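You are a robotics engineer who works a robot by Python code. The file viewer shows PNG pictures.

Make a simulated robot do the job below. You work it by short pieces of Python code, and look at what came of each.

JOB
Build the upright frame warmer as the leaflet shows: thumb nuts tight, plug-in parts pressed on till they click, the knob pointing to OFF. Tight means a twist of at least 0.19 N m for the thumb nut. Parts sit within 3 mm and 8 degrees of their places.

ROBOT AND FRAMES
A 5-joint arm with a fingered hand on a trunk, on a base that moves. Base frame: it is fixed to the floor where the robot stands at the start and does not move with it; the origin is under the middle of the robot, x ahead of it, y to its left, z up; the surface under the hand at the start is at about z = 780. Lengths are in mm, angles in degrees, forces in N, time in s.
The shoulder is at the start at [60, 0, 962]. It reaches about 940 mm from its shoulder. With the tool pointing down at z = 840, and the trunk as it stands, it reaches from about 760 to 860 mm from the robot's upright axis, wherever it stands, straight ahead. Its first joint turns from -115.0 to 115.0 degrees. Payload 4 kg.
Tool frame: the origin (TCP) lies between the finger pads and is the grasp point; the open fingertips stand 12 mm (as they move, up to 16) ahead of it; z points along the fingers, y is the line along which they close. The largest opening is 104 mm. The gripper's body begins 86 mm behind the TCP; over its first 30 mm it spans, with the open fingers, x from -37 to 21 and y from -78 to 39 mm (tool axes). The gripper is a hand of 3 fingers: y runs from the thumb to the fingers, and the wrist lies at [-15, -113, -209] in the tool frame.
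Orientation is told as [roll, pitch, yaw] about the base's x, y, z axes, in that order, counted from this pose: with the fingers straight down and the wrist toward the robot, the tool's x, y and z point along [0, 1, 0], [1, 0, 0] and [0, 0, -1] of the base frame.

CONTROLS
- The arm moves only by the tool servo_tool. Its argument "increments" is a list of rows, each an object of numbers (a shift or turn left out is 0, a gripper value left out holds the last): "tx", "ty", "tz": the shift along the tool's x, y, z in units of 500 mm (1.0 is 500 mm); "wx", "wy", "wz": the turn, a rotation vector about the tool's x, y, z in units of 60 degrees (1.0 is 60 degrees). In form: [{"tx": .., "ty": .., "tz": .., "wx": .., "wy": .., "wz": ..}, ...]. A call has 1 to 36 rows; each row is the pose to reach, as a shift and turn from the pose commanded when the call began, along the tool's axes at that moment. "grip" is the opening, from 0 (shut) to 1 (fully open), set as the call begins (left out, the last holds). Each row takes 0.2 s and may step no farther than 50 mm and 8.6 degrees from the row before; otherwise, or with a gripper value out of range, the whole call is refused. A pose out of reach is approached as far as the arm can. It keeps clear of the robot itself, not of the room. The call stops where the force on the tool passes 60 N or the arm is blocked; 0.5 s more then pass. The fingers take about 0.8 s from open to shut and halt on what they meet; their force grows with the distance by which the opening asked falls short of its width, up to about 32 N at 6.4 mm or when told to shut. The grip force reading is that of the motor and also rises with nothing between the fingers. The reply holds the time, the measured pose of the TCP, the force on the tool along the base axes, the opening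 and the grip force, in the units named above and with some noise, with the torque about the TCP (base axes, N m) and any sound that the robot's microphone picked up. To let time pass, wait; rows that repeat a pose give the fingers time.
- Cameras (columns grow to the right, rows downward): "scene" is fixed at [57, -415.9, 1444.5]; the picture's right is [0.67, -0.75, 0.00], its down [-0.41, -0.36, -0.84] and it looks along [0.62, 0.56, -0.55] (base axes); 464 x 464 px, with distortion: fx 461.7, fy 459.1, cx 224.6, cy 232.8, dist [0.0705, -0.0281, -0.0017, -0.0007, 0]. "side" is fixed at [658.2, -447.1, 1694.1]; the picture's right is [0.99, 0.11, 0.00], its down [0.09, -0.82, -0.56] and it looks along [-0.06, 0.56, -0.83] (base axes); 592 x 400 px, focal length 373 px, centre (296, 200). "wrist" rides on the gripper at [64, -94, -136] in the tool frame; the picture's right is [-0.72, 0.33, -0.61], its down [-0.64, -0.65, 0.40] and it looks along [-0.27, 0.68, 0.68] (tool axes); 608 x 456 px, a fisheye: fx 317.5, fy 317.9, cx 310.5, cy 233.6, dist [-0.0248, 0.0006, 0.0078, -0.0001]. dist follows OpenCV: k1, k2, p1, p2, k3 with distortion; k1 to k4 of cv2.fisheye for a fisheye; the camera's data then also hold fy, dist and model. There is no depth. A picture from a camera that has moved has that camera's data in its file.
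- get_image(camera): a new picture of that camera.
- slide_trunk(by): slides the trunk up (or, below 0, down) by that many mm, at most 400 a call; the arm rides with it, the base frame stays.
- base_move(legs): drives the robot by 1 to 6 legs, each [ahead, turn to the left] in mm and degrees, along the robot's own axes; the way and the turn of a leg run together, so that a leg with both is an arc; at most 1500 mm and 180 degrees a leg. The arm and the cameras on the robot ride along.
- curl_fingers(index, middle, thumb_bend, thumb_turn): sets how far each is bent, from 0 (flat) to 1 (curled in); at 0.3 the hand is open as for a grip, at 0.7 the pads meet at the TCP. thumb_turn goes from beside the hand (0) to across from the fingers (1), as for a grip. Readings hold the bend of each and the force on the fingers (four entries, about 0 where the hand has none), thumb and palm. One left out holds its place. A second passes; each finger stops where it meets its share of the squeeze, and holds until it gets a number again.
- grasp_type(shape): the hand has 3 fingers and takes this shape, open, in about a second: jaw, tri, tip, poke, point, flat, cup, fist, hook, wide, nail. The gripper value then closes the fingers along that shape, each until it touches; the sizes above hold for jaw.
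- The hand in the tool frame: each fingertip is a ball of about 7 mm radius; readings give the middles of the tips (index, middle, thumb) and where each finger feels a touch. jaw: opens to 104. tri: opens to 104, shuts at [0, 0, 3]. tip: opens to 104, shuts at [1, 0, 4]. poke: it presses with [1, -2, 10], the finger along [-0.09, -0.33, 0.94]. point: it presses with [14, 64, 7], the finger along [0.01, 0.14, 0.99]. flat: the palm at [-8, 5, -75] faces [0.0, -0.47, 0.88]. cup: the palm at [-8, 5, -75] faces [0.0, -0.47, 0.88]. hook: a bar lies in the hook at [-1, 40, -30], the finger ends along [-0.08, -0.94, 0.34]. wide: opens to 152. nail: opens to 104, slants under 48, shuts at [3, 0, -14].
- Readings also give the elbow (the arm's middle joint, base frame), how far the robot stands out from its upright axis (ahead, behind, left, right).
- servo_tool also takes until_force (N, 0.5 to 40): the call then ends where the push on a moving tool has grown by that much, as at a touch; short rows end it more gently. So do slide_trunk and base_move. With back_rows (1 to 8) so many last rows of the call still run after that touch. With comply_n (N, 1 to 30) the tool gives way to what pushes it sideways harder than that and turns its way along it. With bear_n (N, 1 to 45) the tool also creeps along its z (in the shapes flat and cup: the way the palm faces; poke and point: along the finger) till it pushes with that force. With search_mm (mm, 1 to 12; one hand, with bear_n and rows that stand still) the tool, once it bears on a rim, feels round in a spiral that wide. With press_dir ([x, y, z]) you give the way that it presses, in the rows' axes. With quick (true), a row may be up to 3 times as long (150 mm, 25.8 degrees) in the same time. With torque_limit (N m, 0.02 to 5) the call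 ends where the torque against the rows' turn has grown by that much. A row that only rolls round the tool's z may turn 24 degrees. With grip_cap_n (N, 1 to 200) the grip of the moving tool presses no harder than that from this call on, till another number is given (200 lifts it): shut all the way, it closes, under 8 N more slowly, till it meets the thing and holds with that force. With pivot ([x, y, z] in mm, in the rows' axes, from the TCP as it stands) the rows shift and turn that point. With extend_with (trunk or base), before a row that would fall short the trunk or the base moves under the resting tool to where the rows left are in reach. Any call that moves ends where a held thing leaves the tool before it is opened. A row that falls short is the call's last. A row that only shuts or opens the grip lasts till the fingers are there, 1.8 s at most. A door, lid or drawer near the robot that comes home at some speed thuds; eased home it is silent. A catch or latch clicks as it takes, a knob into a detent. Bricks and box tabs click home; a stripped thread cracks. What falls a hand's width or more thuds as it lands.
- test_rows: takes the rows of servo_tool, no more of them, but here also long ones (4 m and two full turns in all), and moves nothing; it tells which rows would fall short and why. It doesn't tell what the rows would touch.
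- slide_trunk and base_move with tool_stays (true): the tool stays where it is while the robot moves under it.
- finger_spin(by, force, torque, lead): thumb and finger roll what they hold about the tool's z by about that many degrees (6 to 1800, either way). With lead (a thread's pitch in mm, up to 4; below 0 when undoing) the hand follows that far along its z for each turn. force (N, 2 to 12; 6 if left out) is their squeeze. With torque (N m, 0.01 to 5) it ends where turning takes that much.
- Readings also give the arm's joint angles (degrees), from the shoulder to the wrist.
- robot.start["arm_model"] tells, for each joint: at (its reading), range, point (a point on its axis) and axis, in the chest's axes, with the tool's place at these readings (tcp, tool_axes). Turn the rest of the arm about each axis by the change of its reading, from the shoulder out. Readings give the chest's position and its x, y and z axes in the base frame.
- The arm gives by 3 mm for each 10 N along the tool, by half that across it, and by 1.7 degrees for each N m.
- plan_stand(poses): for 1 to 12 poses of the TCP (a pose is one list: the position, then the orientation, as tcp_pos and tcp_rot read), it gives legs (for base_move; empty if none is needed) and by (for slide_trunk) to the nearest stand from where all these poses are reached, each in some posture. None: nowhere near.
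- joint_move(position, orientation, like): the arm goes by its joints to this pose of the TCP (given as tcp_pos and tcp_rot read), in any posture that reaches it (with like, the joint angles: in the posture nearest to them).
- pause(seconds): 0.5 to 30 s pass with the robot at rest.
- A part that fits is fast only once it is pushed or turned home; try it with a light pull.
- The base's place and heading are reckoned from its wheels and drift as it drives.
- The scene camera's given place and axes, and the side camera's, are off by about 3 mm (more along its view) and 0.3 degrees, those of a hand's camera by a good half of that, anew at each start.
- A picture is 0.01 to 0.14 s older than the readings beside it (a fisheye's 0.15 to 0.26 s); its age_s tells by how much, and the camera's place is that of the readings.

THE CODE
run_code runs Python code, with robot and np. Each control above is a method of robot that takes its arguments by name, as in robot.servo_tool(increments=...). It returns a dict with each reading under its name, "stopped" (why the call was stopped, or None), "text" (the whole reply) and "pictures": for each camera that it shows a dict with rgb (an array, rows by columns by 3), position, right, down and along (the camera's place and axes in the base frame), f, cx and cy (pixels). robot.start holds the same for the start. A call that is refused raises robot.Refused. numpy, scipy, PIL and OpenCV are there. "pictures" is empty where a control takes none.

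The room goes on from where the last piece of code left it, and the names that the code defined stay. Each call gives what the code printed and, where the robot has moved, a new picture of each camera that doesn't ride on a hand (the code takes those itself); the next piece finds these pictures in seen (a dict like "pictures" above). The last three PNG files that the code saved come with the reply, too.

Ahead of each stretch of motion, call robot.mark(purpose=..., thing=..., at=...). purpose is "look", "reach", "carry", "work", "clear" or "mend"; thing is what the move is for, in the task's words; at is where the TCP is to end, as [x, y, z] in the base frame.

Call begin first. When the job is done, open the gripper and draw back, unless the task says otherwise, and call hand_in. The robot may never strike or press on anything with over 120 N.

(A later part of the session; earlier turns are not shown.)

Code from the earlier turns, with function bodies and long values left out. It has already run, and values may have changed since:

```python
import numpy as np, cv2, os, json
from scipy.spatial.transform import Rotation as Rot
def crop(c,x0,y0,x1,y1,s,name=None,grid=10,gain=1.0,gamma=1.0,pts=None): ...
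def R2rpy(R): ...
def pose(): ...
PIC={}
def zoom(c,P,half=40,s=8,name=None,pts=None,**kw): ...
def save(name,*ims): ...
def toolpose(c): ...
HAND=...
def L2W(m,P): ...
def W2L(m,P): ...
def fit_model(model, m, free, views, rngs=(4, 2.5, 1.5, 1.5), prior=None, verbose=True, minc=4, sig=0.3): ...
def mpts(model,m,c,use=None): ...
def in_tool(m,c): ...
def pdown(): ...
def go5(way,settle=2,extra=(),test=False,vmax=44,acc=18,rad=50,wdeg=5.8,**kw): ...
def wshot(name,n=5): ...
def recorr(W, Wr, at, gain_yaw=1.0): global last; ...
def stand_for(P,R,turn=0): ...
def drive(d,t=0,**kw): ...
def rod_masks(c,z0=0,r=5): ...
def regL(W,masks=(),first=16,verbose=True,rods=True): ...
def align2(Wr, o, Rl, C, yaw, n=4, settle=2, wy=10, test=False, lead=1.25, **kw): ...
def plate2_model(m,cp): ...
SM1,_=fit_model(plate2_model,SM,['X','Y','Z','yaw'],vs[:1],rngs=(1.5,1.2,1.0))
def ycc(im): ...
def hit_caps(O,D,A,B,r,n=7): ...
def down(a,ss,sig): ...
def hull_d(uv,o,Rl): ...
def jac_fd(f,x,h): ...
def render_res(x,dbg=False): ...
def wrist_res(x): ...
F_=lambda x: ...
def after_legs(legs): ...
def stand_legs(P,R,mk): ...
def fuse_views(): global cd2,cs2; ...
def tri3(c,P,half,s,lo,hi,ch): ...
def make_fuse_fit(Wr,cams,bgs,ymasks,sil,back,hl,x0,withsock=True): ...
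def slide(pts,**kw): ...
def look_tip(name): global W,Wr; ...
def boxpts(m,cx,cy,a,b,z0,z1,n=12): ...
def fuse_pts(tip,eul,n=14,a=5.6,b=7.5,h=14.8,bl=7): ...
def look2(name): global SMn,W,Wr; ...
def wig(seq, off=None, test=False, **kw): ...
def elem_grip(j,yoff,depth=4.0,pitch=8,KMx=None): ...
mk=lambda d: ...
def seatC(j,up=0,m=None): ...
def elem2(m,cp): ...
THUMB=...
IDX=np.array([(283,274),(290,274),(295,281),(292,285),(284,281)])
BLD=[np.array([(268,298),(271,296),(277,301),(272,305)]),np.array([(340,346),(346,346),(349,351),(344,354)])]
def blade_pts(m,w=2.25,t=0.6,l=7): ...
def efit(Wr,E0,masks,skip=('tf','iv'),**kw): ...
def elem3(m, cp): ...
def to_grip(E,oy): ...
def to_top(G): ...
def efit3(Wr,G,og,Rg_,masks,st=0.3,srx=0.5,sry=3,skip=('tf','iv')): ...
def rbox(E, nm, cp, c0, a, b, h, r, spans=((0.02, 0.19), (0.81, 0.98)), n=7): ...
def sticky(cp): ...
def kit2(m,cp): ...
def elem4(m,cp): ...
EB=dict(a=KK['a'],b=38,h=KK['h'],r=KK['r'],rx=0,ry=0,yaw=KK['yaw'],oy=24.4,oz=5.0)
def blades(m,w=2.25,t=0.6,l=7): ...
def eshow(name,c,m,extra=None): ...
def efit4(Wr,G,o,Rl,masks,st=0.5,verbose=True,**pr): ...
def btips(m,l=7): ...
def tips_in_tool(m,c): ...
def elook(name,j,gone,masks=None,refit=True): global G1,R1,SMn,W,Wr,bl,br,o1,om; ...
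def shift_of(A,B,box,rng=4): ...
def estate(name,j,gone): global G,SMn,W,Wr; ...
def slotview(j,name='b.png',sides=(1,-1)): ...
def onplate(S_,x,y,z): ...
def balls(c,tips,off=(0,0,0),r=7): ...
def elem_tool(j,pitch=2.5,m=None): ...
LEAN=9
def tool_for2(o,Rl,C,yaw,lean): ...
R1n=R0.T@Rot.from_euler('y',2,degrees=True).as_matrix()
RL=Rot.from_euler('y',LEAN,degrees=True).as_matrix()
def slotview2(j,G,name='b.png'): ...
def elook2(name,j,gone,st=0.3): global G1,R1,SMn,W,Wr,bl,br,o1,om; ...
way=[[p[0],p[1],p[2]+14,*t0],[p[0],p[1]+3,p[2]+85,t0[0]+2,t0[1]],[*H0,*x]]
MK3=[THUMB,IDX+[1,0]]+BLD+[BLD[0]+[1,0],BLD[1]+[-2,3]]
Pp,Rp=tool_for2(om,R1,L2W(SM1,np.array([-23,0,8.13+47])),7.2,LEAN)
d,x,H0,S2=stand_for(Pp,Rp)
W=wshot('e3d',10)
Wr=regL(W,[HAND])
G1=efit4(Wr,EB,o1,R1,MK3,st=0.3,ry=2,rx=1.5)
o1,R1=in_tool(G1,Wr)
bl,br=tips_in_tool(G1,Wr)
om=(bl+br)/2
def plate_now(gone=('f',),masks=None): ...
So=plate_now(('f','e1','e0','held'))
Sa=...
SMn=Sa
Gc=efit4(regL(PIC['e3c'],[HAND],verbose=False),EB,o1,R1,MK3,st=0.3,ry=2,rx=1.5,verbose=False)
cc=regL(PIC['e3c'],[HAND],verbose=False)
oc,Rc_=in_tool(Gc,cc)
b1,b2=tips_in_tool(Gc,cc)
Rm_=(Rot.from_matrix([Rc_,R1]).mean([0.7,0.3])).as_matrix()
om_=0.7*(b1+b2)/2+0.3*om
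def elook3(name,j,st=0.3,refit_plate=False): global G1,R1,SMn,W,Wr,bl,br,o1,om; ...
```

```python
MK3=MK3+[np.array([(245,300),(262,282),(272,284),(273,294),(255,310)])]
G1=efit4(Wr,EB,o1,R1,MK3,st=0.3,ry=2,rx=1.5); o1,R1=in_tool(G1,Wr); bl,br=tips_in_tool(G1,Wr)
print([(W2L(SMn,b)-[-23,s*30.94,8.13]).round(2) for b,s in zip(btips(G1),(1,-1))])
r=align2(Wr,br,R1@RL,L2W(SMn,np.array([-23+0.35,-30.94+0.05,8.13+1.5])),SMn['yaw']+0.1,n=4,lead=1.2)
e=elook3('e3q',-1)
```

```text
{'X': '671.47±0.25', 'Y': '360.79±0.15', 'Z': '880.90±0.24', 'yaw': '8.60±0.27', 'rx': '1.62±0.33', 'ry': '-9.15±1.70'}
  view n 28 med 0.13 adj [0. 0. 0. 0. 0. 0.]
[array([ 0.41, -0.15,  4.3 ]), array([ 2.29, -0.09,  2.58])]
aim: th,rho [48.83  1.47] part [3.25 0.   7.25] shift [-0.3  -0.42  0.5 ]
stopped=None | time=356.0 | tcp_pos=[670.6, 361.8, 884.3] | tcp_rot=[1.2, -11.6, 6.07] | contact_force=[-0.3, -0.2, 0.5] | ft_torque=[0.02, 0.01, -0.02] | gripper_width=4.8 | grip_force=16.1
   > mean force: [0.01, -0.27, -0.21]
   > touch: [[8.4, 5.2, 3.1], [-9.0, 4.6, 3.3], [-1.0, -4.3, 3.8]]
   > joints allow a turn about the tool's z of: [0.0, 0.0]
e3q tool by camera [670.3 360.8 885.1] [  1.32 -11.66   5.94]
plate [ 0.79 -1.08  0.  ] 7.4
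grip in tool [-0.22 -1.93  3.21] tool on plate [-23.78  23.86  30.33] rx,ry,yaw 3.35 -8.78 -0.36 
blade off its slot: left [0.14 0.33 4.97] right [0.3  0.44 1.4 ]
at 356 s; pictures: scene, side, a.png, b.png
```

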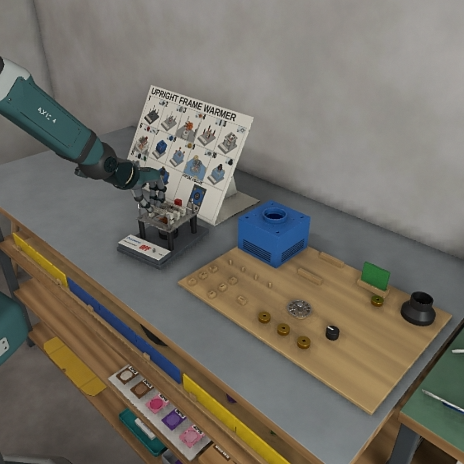

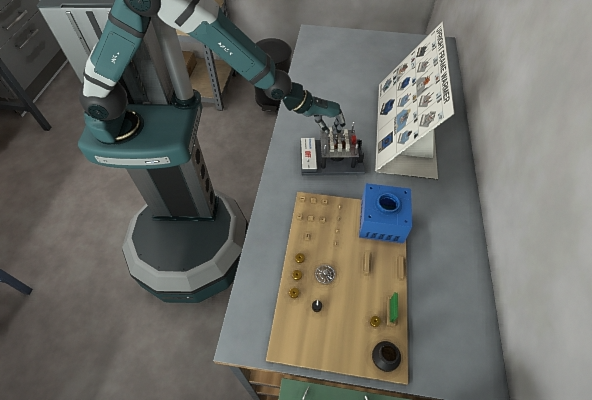

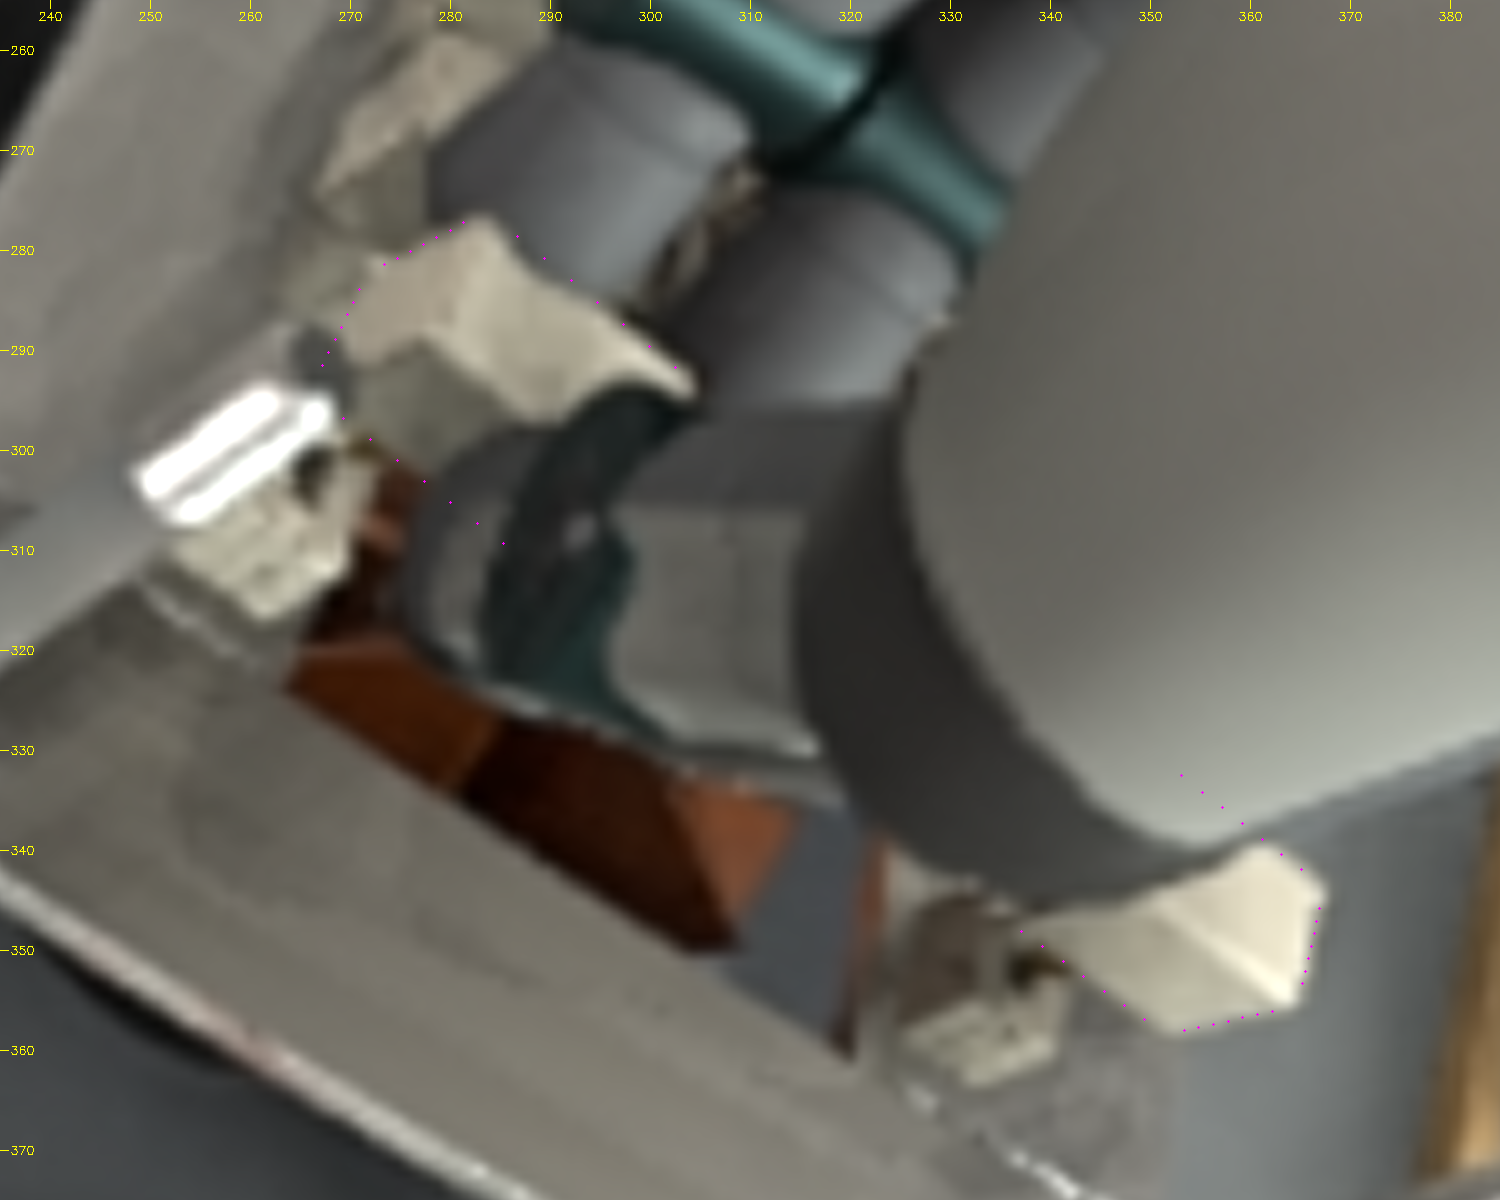

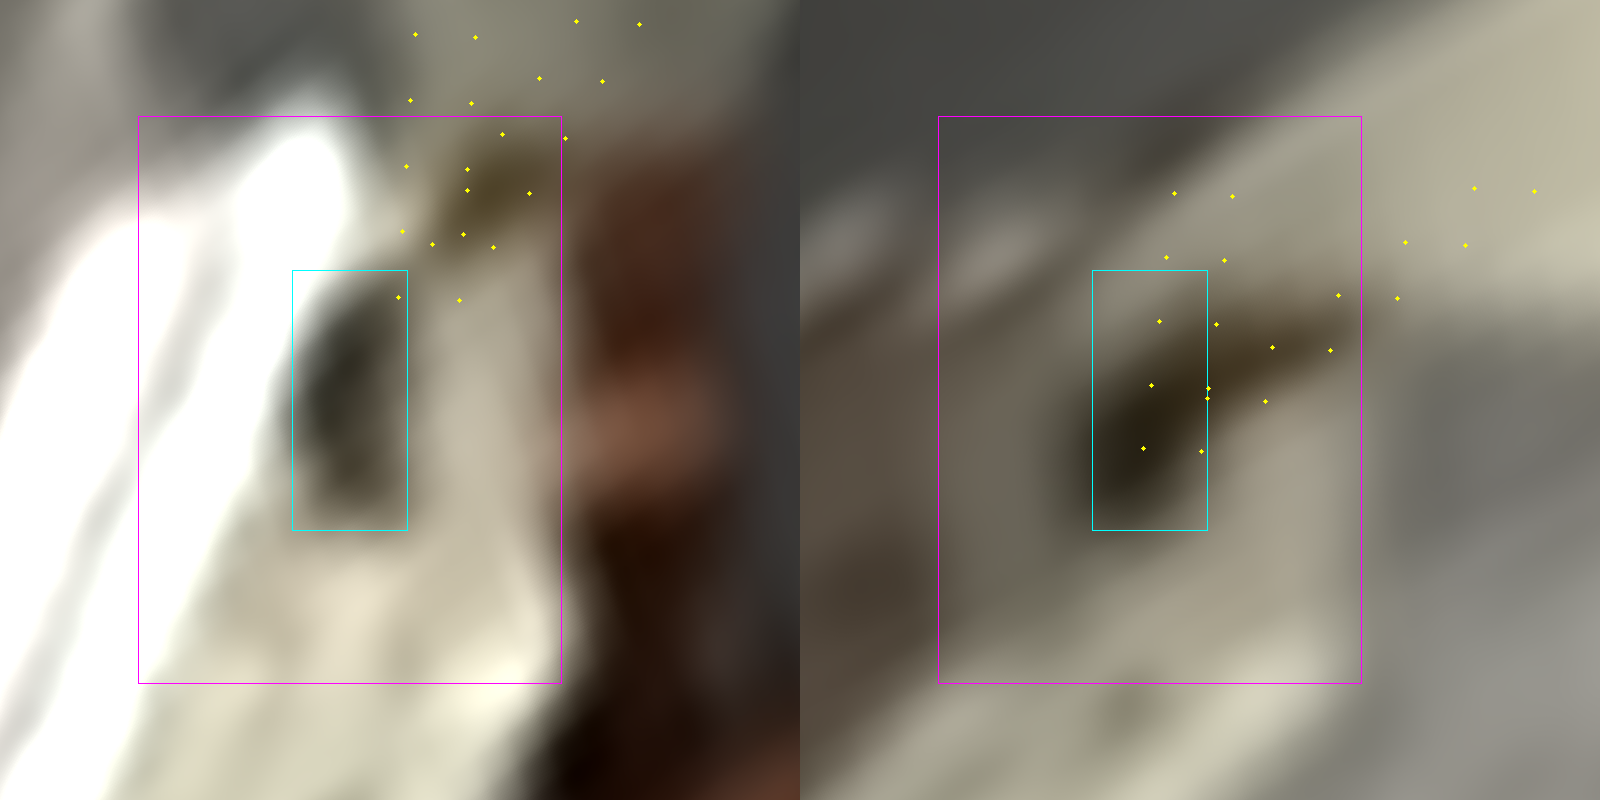

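```python
robot.mark(purpose='work',thing='heater element',at=[671,361,876])
r=slide([(0.05,-0.2,-0.6)]+[(0.1,-0.25,-z) for z in np.arange(1.4,9.5,0.8)]+[(0.1,-0.25,-9.4)],until_force=3.5,extra=['finger forces'])
e=elook3('e3r',-1)
```

```text
stopped=stopped in row 9: the force on the tool changed by as much as was asked; the commanded pose now lies on the row's line, as far along as the tool got | time=358.4 | tcp_pos=[671.7, 363.3, 879.3] | tcp_rot=[1.2, -11.8, 6.07] | contact_force=[-0.2, 0.9, 2.0] | ft_torque=[-0.02, 0.01, -0.02] | gripper_width=5.9 | grip_force=15.9 | finger forces=[6.0, 10.3, 0.0, 0.0, 16.0, 0.0]
   > touch: [[9.7, 4.8, 2.6], [-9.3, 4.9, 4.0], [-1.0, -5.2, 3.6]]
   > joints allow a turn about the tool's z of: [0.0, 0.0]
   > stopped in row 9: the force on the tool changed by as much as was asked; the commanded pose now lies on the row's line, as far along as the tool got
e3r tool by camera [671.5 361.6 881. ] [  1.23 -11.56   6.  ]
plate [ 0.79 -1.43  0.  ] 7.78
grip in tool [-0.44 -2.1   3.2 ] tool on plate [-23.43  23.8   25.92] rx,ry,yaw 0.55 -8.84 -0.77 
blade off its slot: left [ 0.43 -0.65  0.17] right [-0.31 -0.64 -0.41]
at 358 s; pictures: scene, side, a.png, b.png
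```

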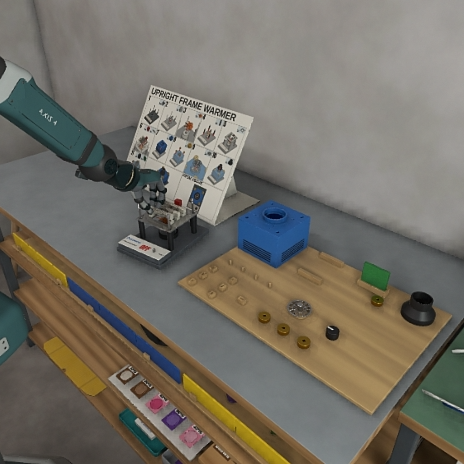

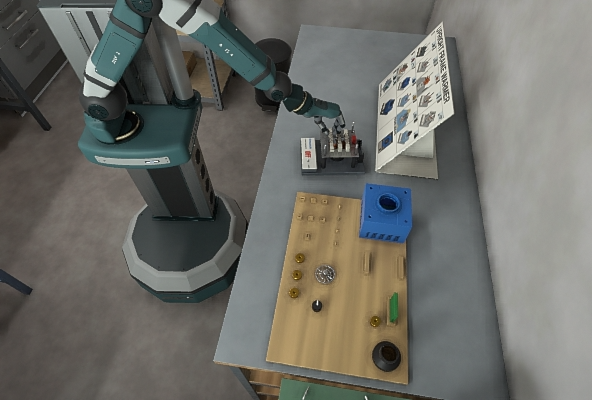

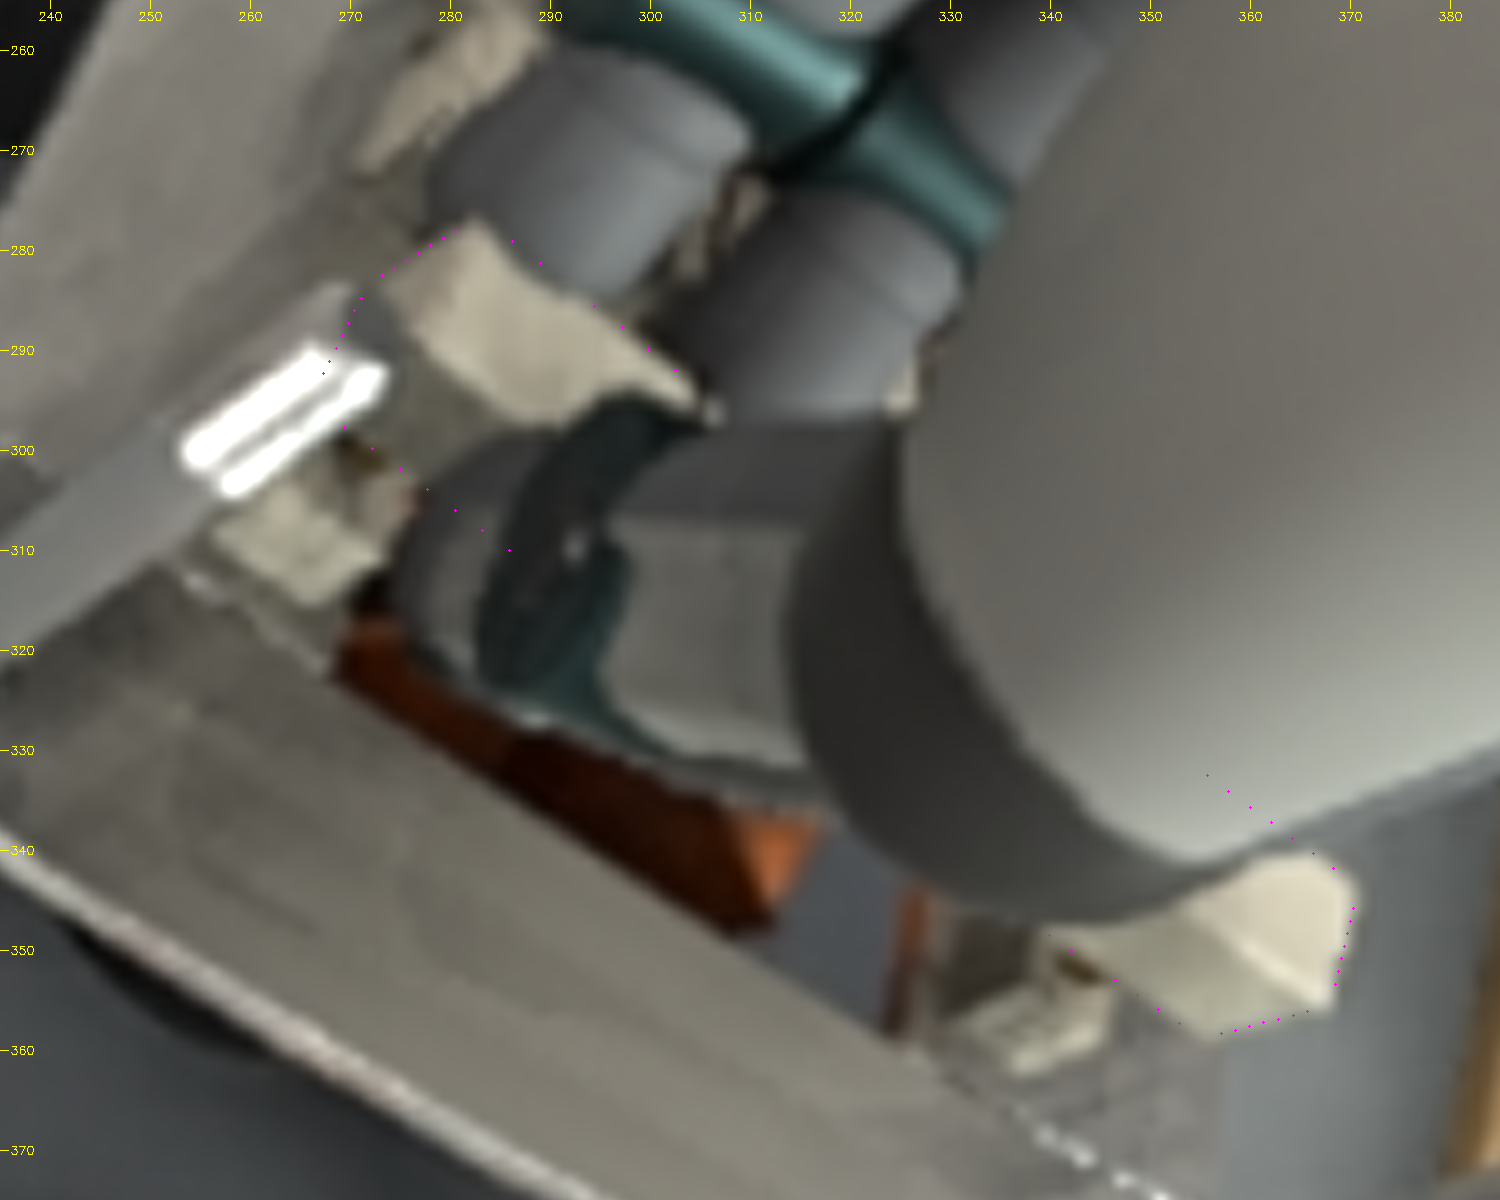

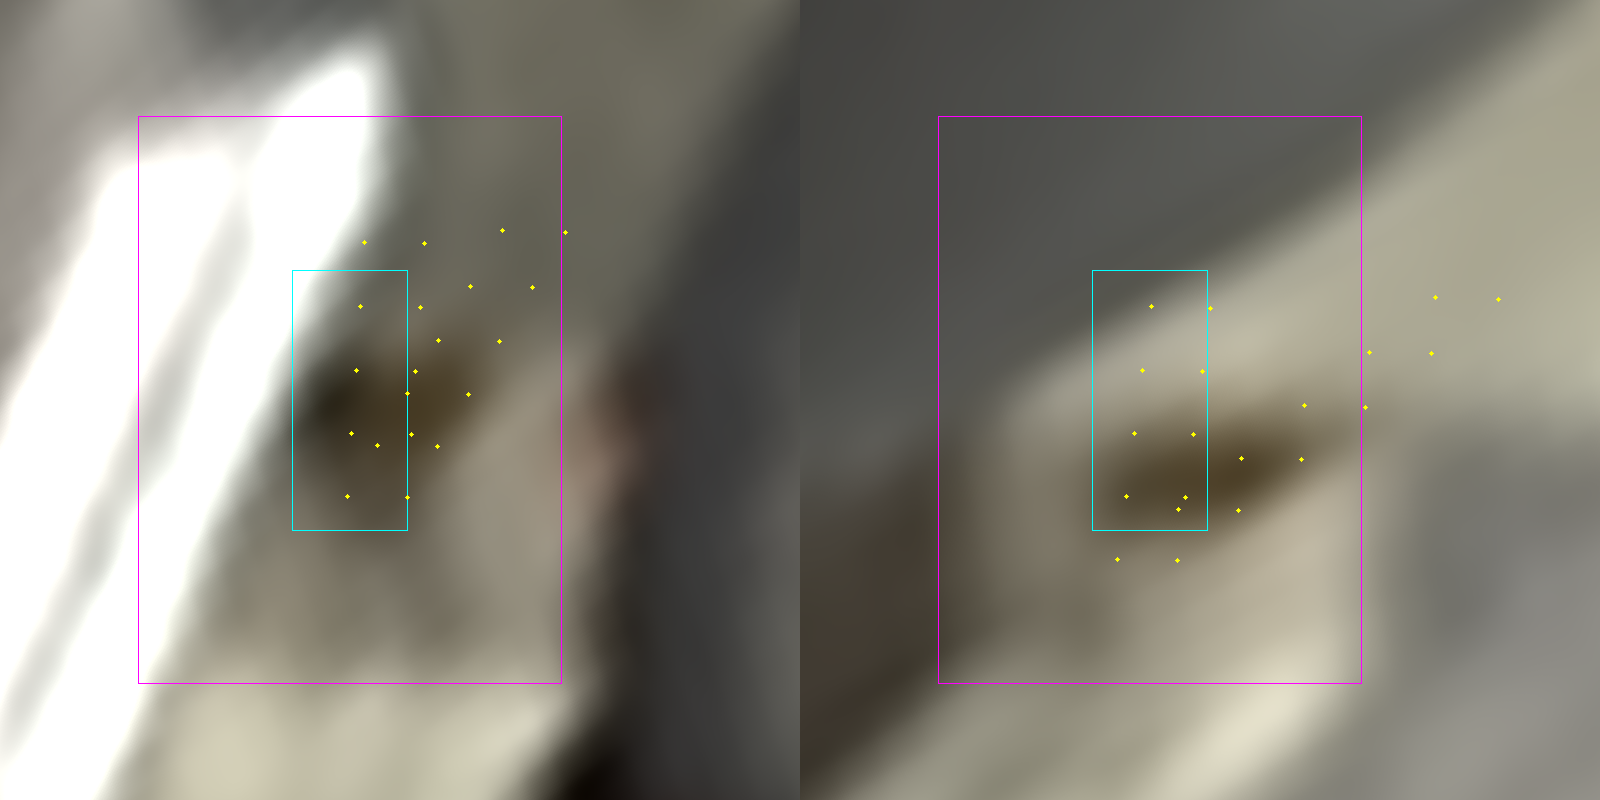

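```python
SMn=dict(SMn); q=L2W(SMn,np.array([0,-0.3,0])); SMn['X'],SMn['Y']=q[0],q[1]
r=align2(Wr,om,R1@RL,L2W(SMn,np.array([-23+0.45,0.0,8.13+2.6])),SMn['yaw']+0.05,n=4,lead=0.999)
W=wshot('e3s0',6); Wr=regL(W,[HAND],first=8,verbose=False)
e=elook3('e3s',-1)
```

```text
aim: th,rho [48.96  0.64] part [-0.18 -0.    7.17] shift [-0.04  0.56  2.41]
stopped=None | time=359.6 | tcp_pos=[672.7, 362.1, 881.2] | tcp_rot=[0.6, -11.8, 6.57] | contact_force=[-1.2, -0.4, 0.1] | ft_torque=[0.03, 0.02, -0.04] | gripper_width=5.9 | grip_force=16.2
   > mean force: [0.02, -0.07, -0.13]
   > touch: [[9.3, 4.7, 3.5], [-9.3, 4.9, 3.9], [-1.2, -5.2, 2.5]]
   > joints allow a turn about the tool's z of: [0.0, 0.0]
e3s0 tool by camera [671.  361.3 881.7] [  0.72 -11.93   6.6 ]
e3s tool by camera [671.  361.3 881.7] [  0.72 -11.93   6.6 ]
plate [ 0.74 -1.25  0.  ] 7.59
grip in tool [-0.47 -2.17  3.27] tool on plate [-23.4   23.81  27.84] rx,ry,yaw 1.55 -9.17 -0.61 
blade off its slot: left [ 0.47 -0.45  2.15] right [ 0.07 -0.43  0.49]
at 360 s; pictures: scene, side, a.png, b.png
```

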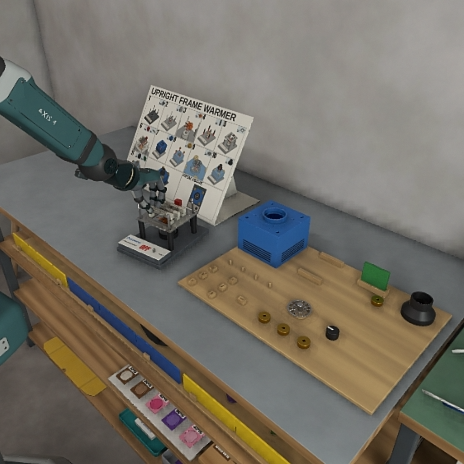

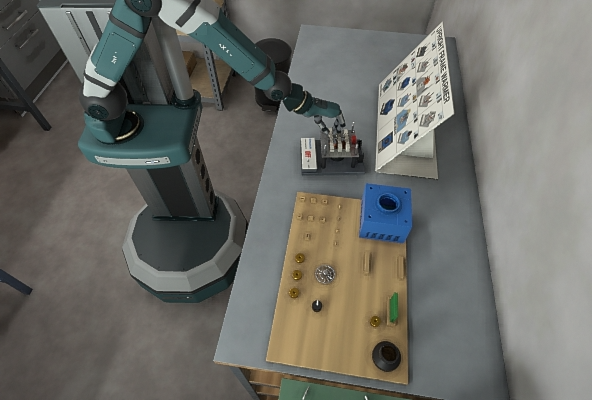

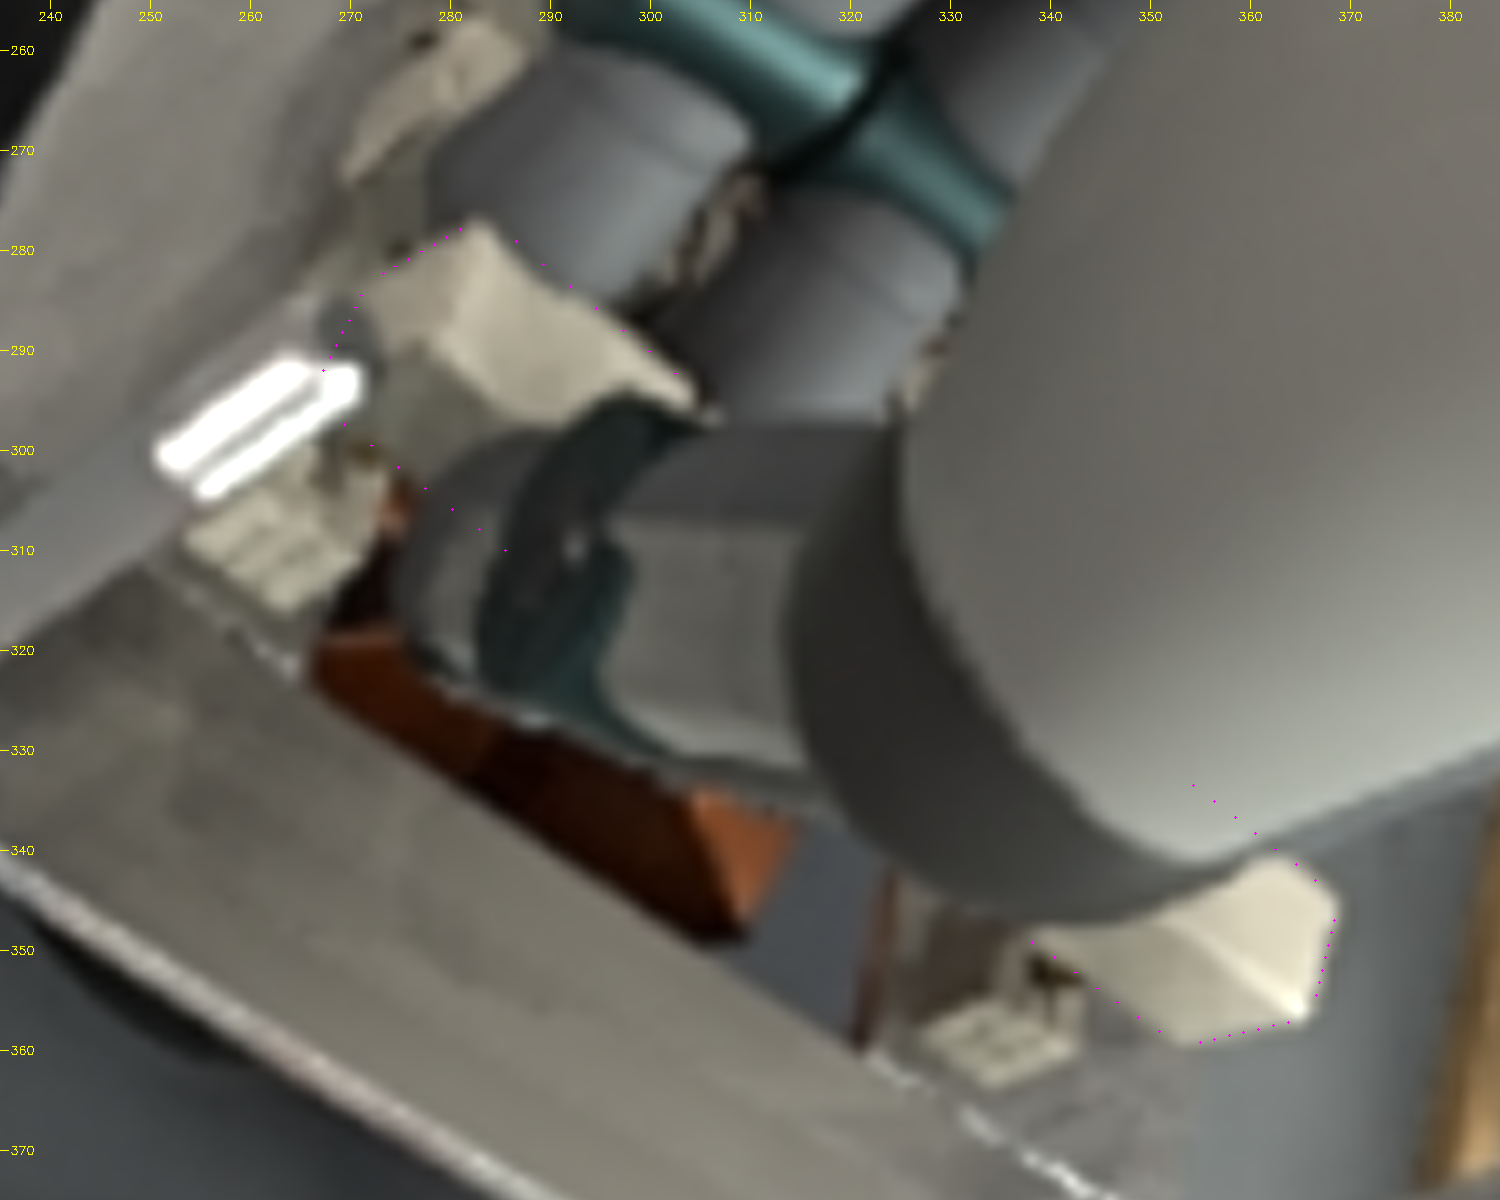

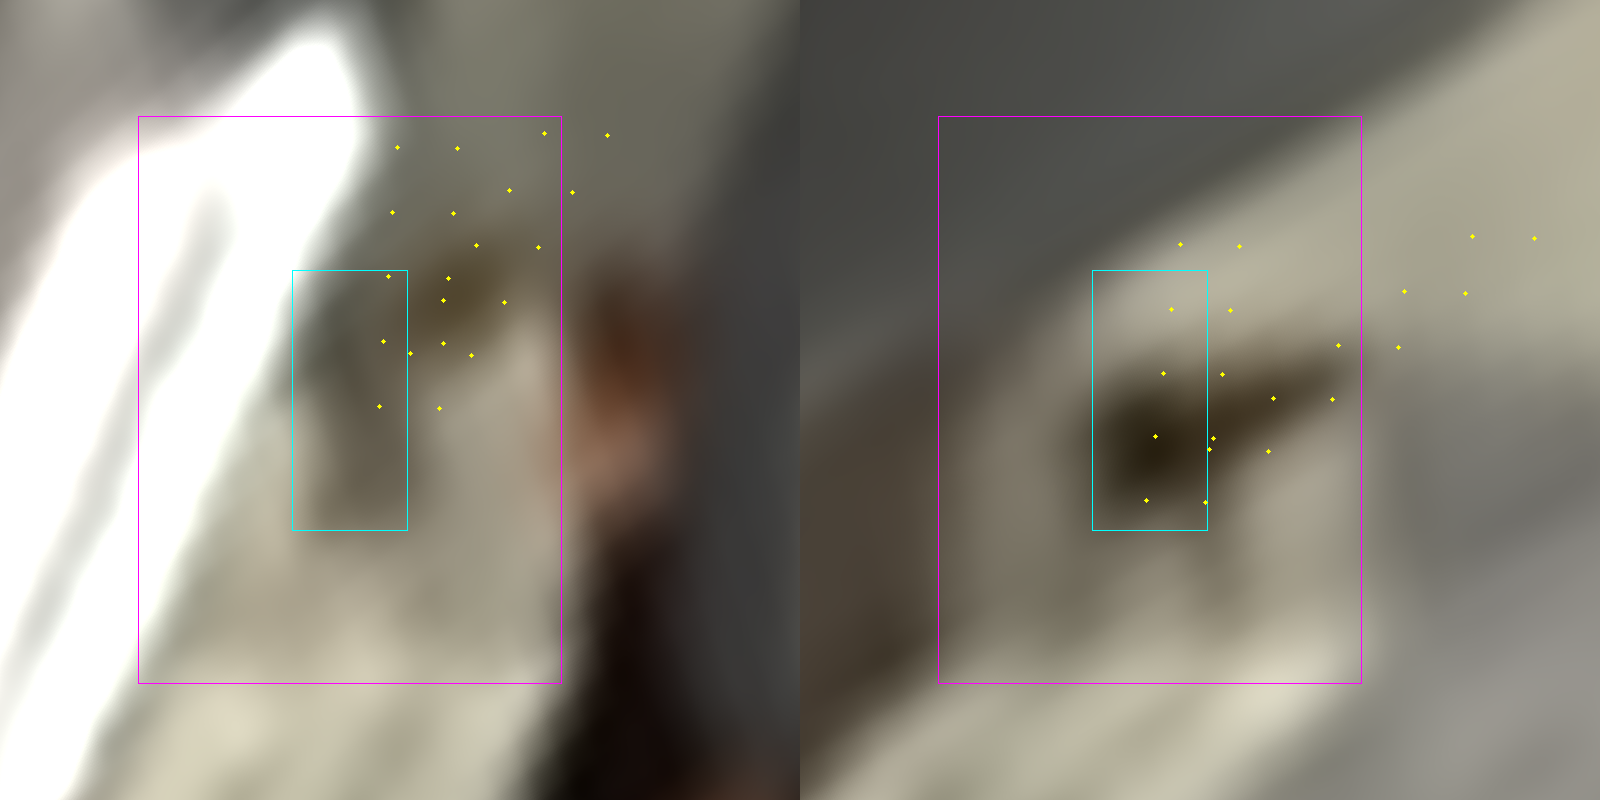

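```python
r=slide([(0.15,0.5,0),(0.2,0.55,-0.2)]+[(0.2,0.55,-z) for z in np.arange(1.0,6.8,0.8)]+[(0.2,0.55,-6.6)],until_force=3.5,extra=['finger forces'])
e=elook3('e3t',-1)
```

```text
stopped=stopped in row 8: the force on the tool changed by as much as was asked; the commanded pose now lies on the row's line, as far along as the tool got | time=361.8 | tcp_pos=[671.8, 363.6, 880.1] | tcp_rot=[0.6, -11.8, 6.57] | contact_force=[-1.2, 0.9, 1.2] | ft_torque=[0.02, 0.04, 0.02] | gripper_width=5.4 | grip_force=16.0 | finger forces=[6.7, 8.4, 0.0, 0.0, 15.5, 0.0]
   > touch: [[9.2, 4.9, 3.2], [-8.9, 5.4, 3.6], [-0.5, -5.2, 2.6]]
   > joints allow a turn about the tool's z of: [0.0, 0.0]
   > stopped in row 8: the force on the tool changed by as much as was asked; the commanded pose now lies on the row's line, as far along as the tool got
e3t tool by camera [670.7 361.6 881.2] [  0.67 -11.93   6.68]
plate [ 0.83 -1.28  0.  ] 7.66
grip in tool [-0.47 -2.16  3.25] tool on plate [-22.94  24.43  26.02] rx,ry,yaw 0.68 -9.3 -0.71 
blade off its slot: left [ 1.   -0.06  0.25] right [ 0.35 -0.05 -0.47]
at 362 s; pictures: scene, side, a.png, b.png
```

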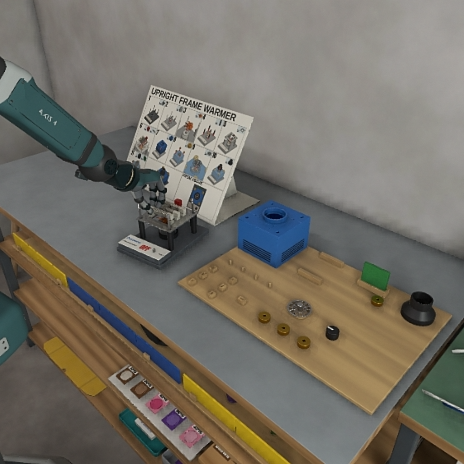

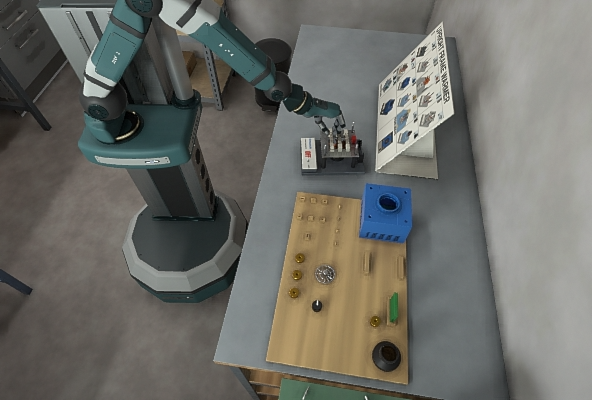

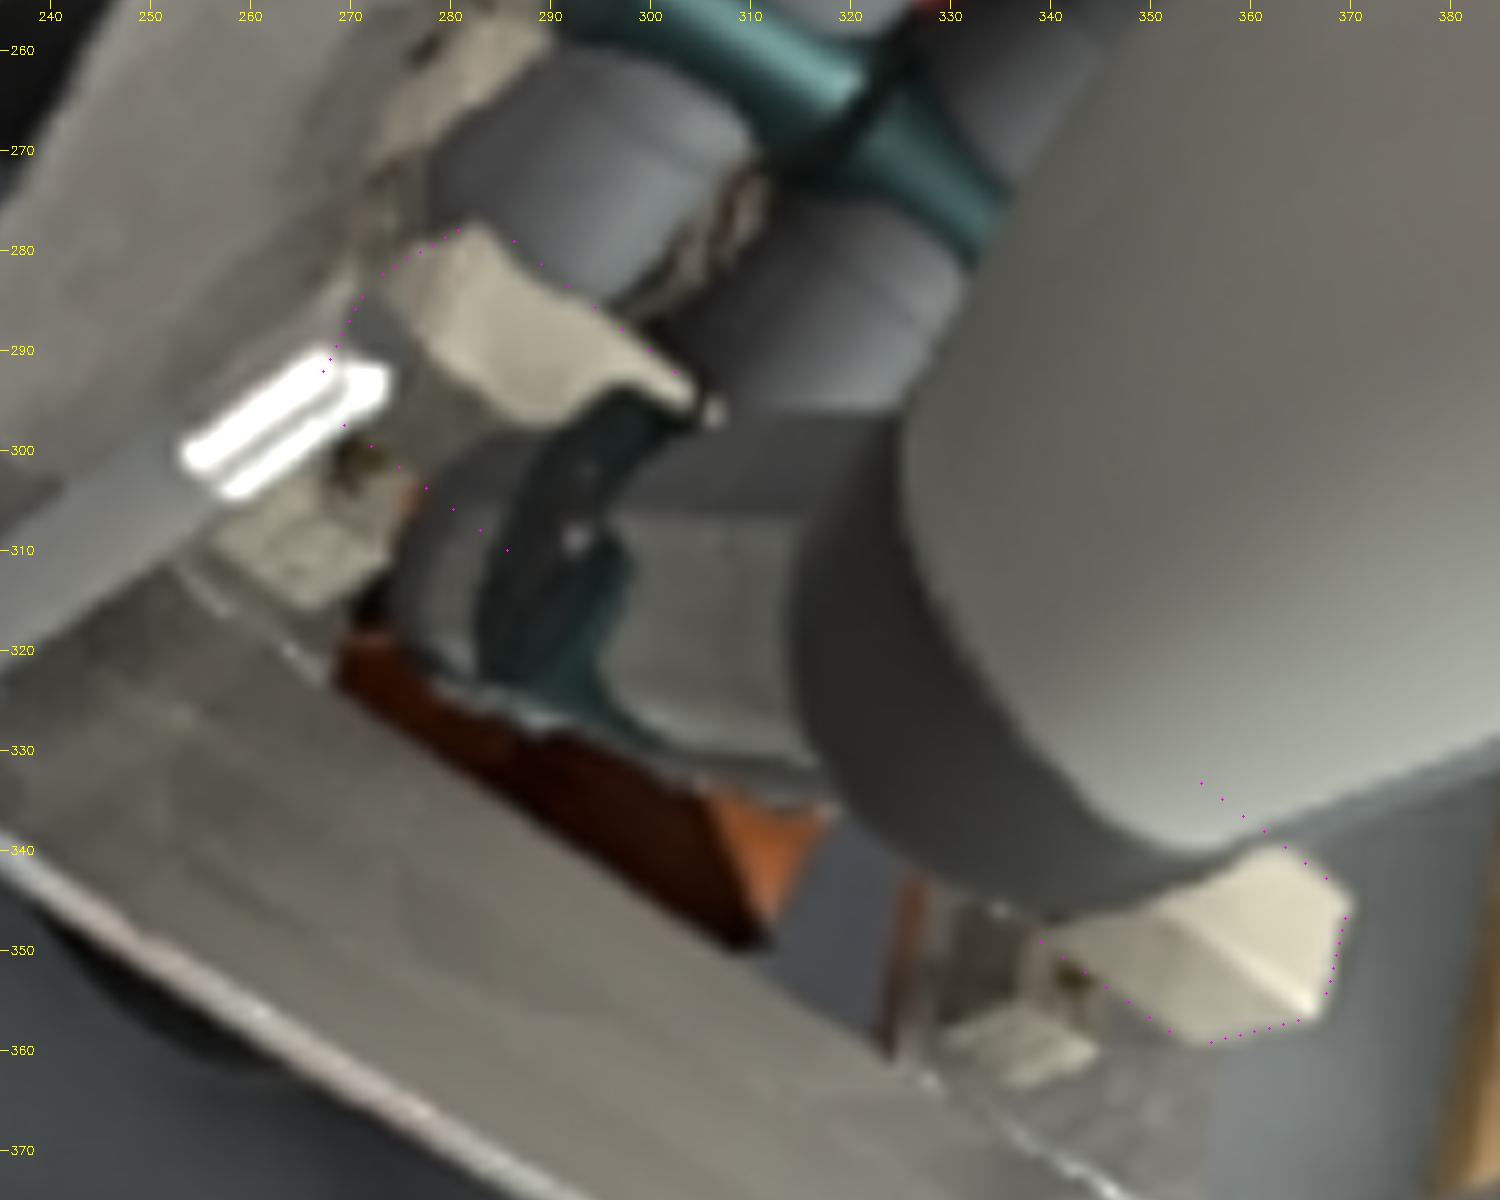

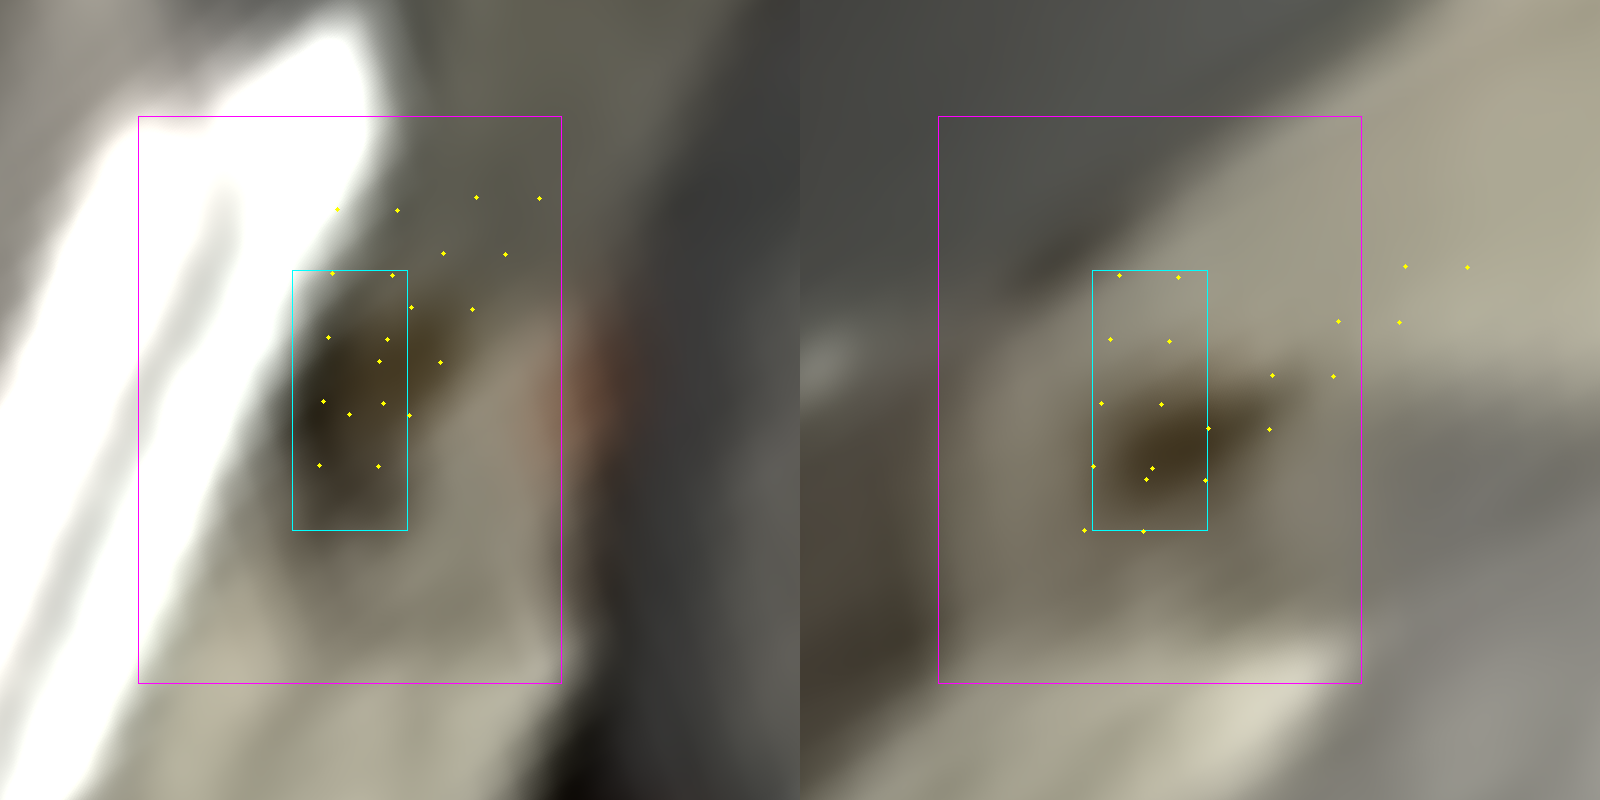

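```python
r=slide([(-0.3,0,0),(-0.6,0,0),(-0.9,0,0),(-1.2,0,0),(-1.4,0,0)]+[(-1.4,0,0)]*4,bear_n=2,press_dir=pdown(),extra=['finger forces'])
e=elook3('e3u',-1)
```

```text
stopped=None | time=363.7 | tcp_pos=[669.0, 361.2, 877.9] | tcp_rot=[0.6, -11.8, 6.67] | contact_force=[0.0, 0.5, 1.9] | ft_torque=[-0.04, 0.02, 0.03] | gripper_width=5.1 | grip_force=16.0 | finger forces=[6.7, 9.2, 0.0, 0.1, 15.1, 0.0]
   > mean force: [0.29, 1.09, 1.69]
   > touch: [[9.6, 4.9, 2.3], [-9.7, 5.0, 4.3], [-0.9, -4.6, 3.5]]
   > joints allow a turn about the tool's z of: [0.0, 0.0]
e3u tool by camera [669.9 361.2 878.6] [  0.78 -11.9    6.65]
plate [ 0.55 -1.5   0.  ] 7.76
grip in tool [-0.42 -2.14  3.25] tool on plate [-24.66  24.66  23.98] rx,ry,yaw 0.11 -9.33 0.53 
blade off its slot: left [-0.84  0.14 -1.85] right [-0.25  0.14 -1.97]
at 364 s; pictures: scene, side, a.png, b.png
```

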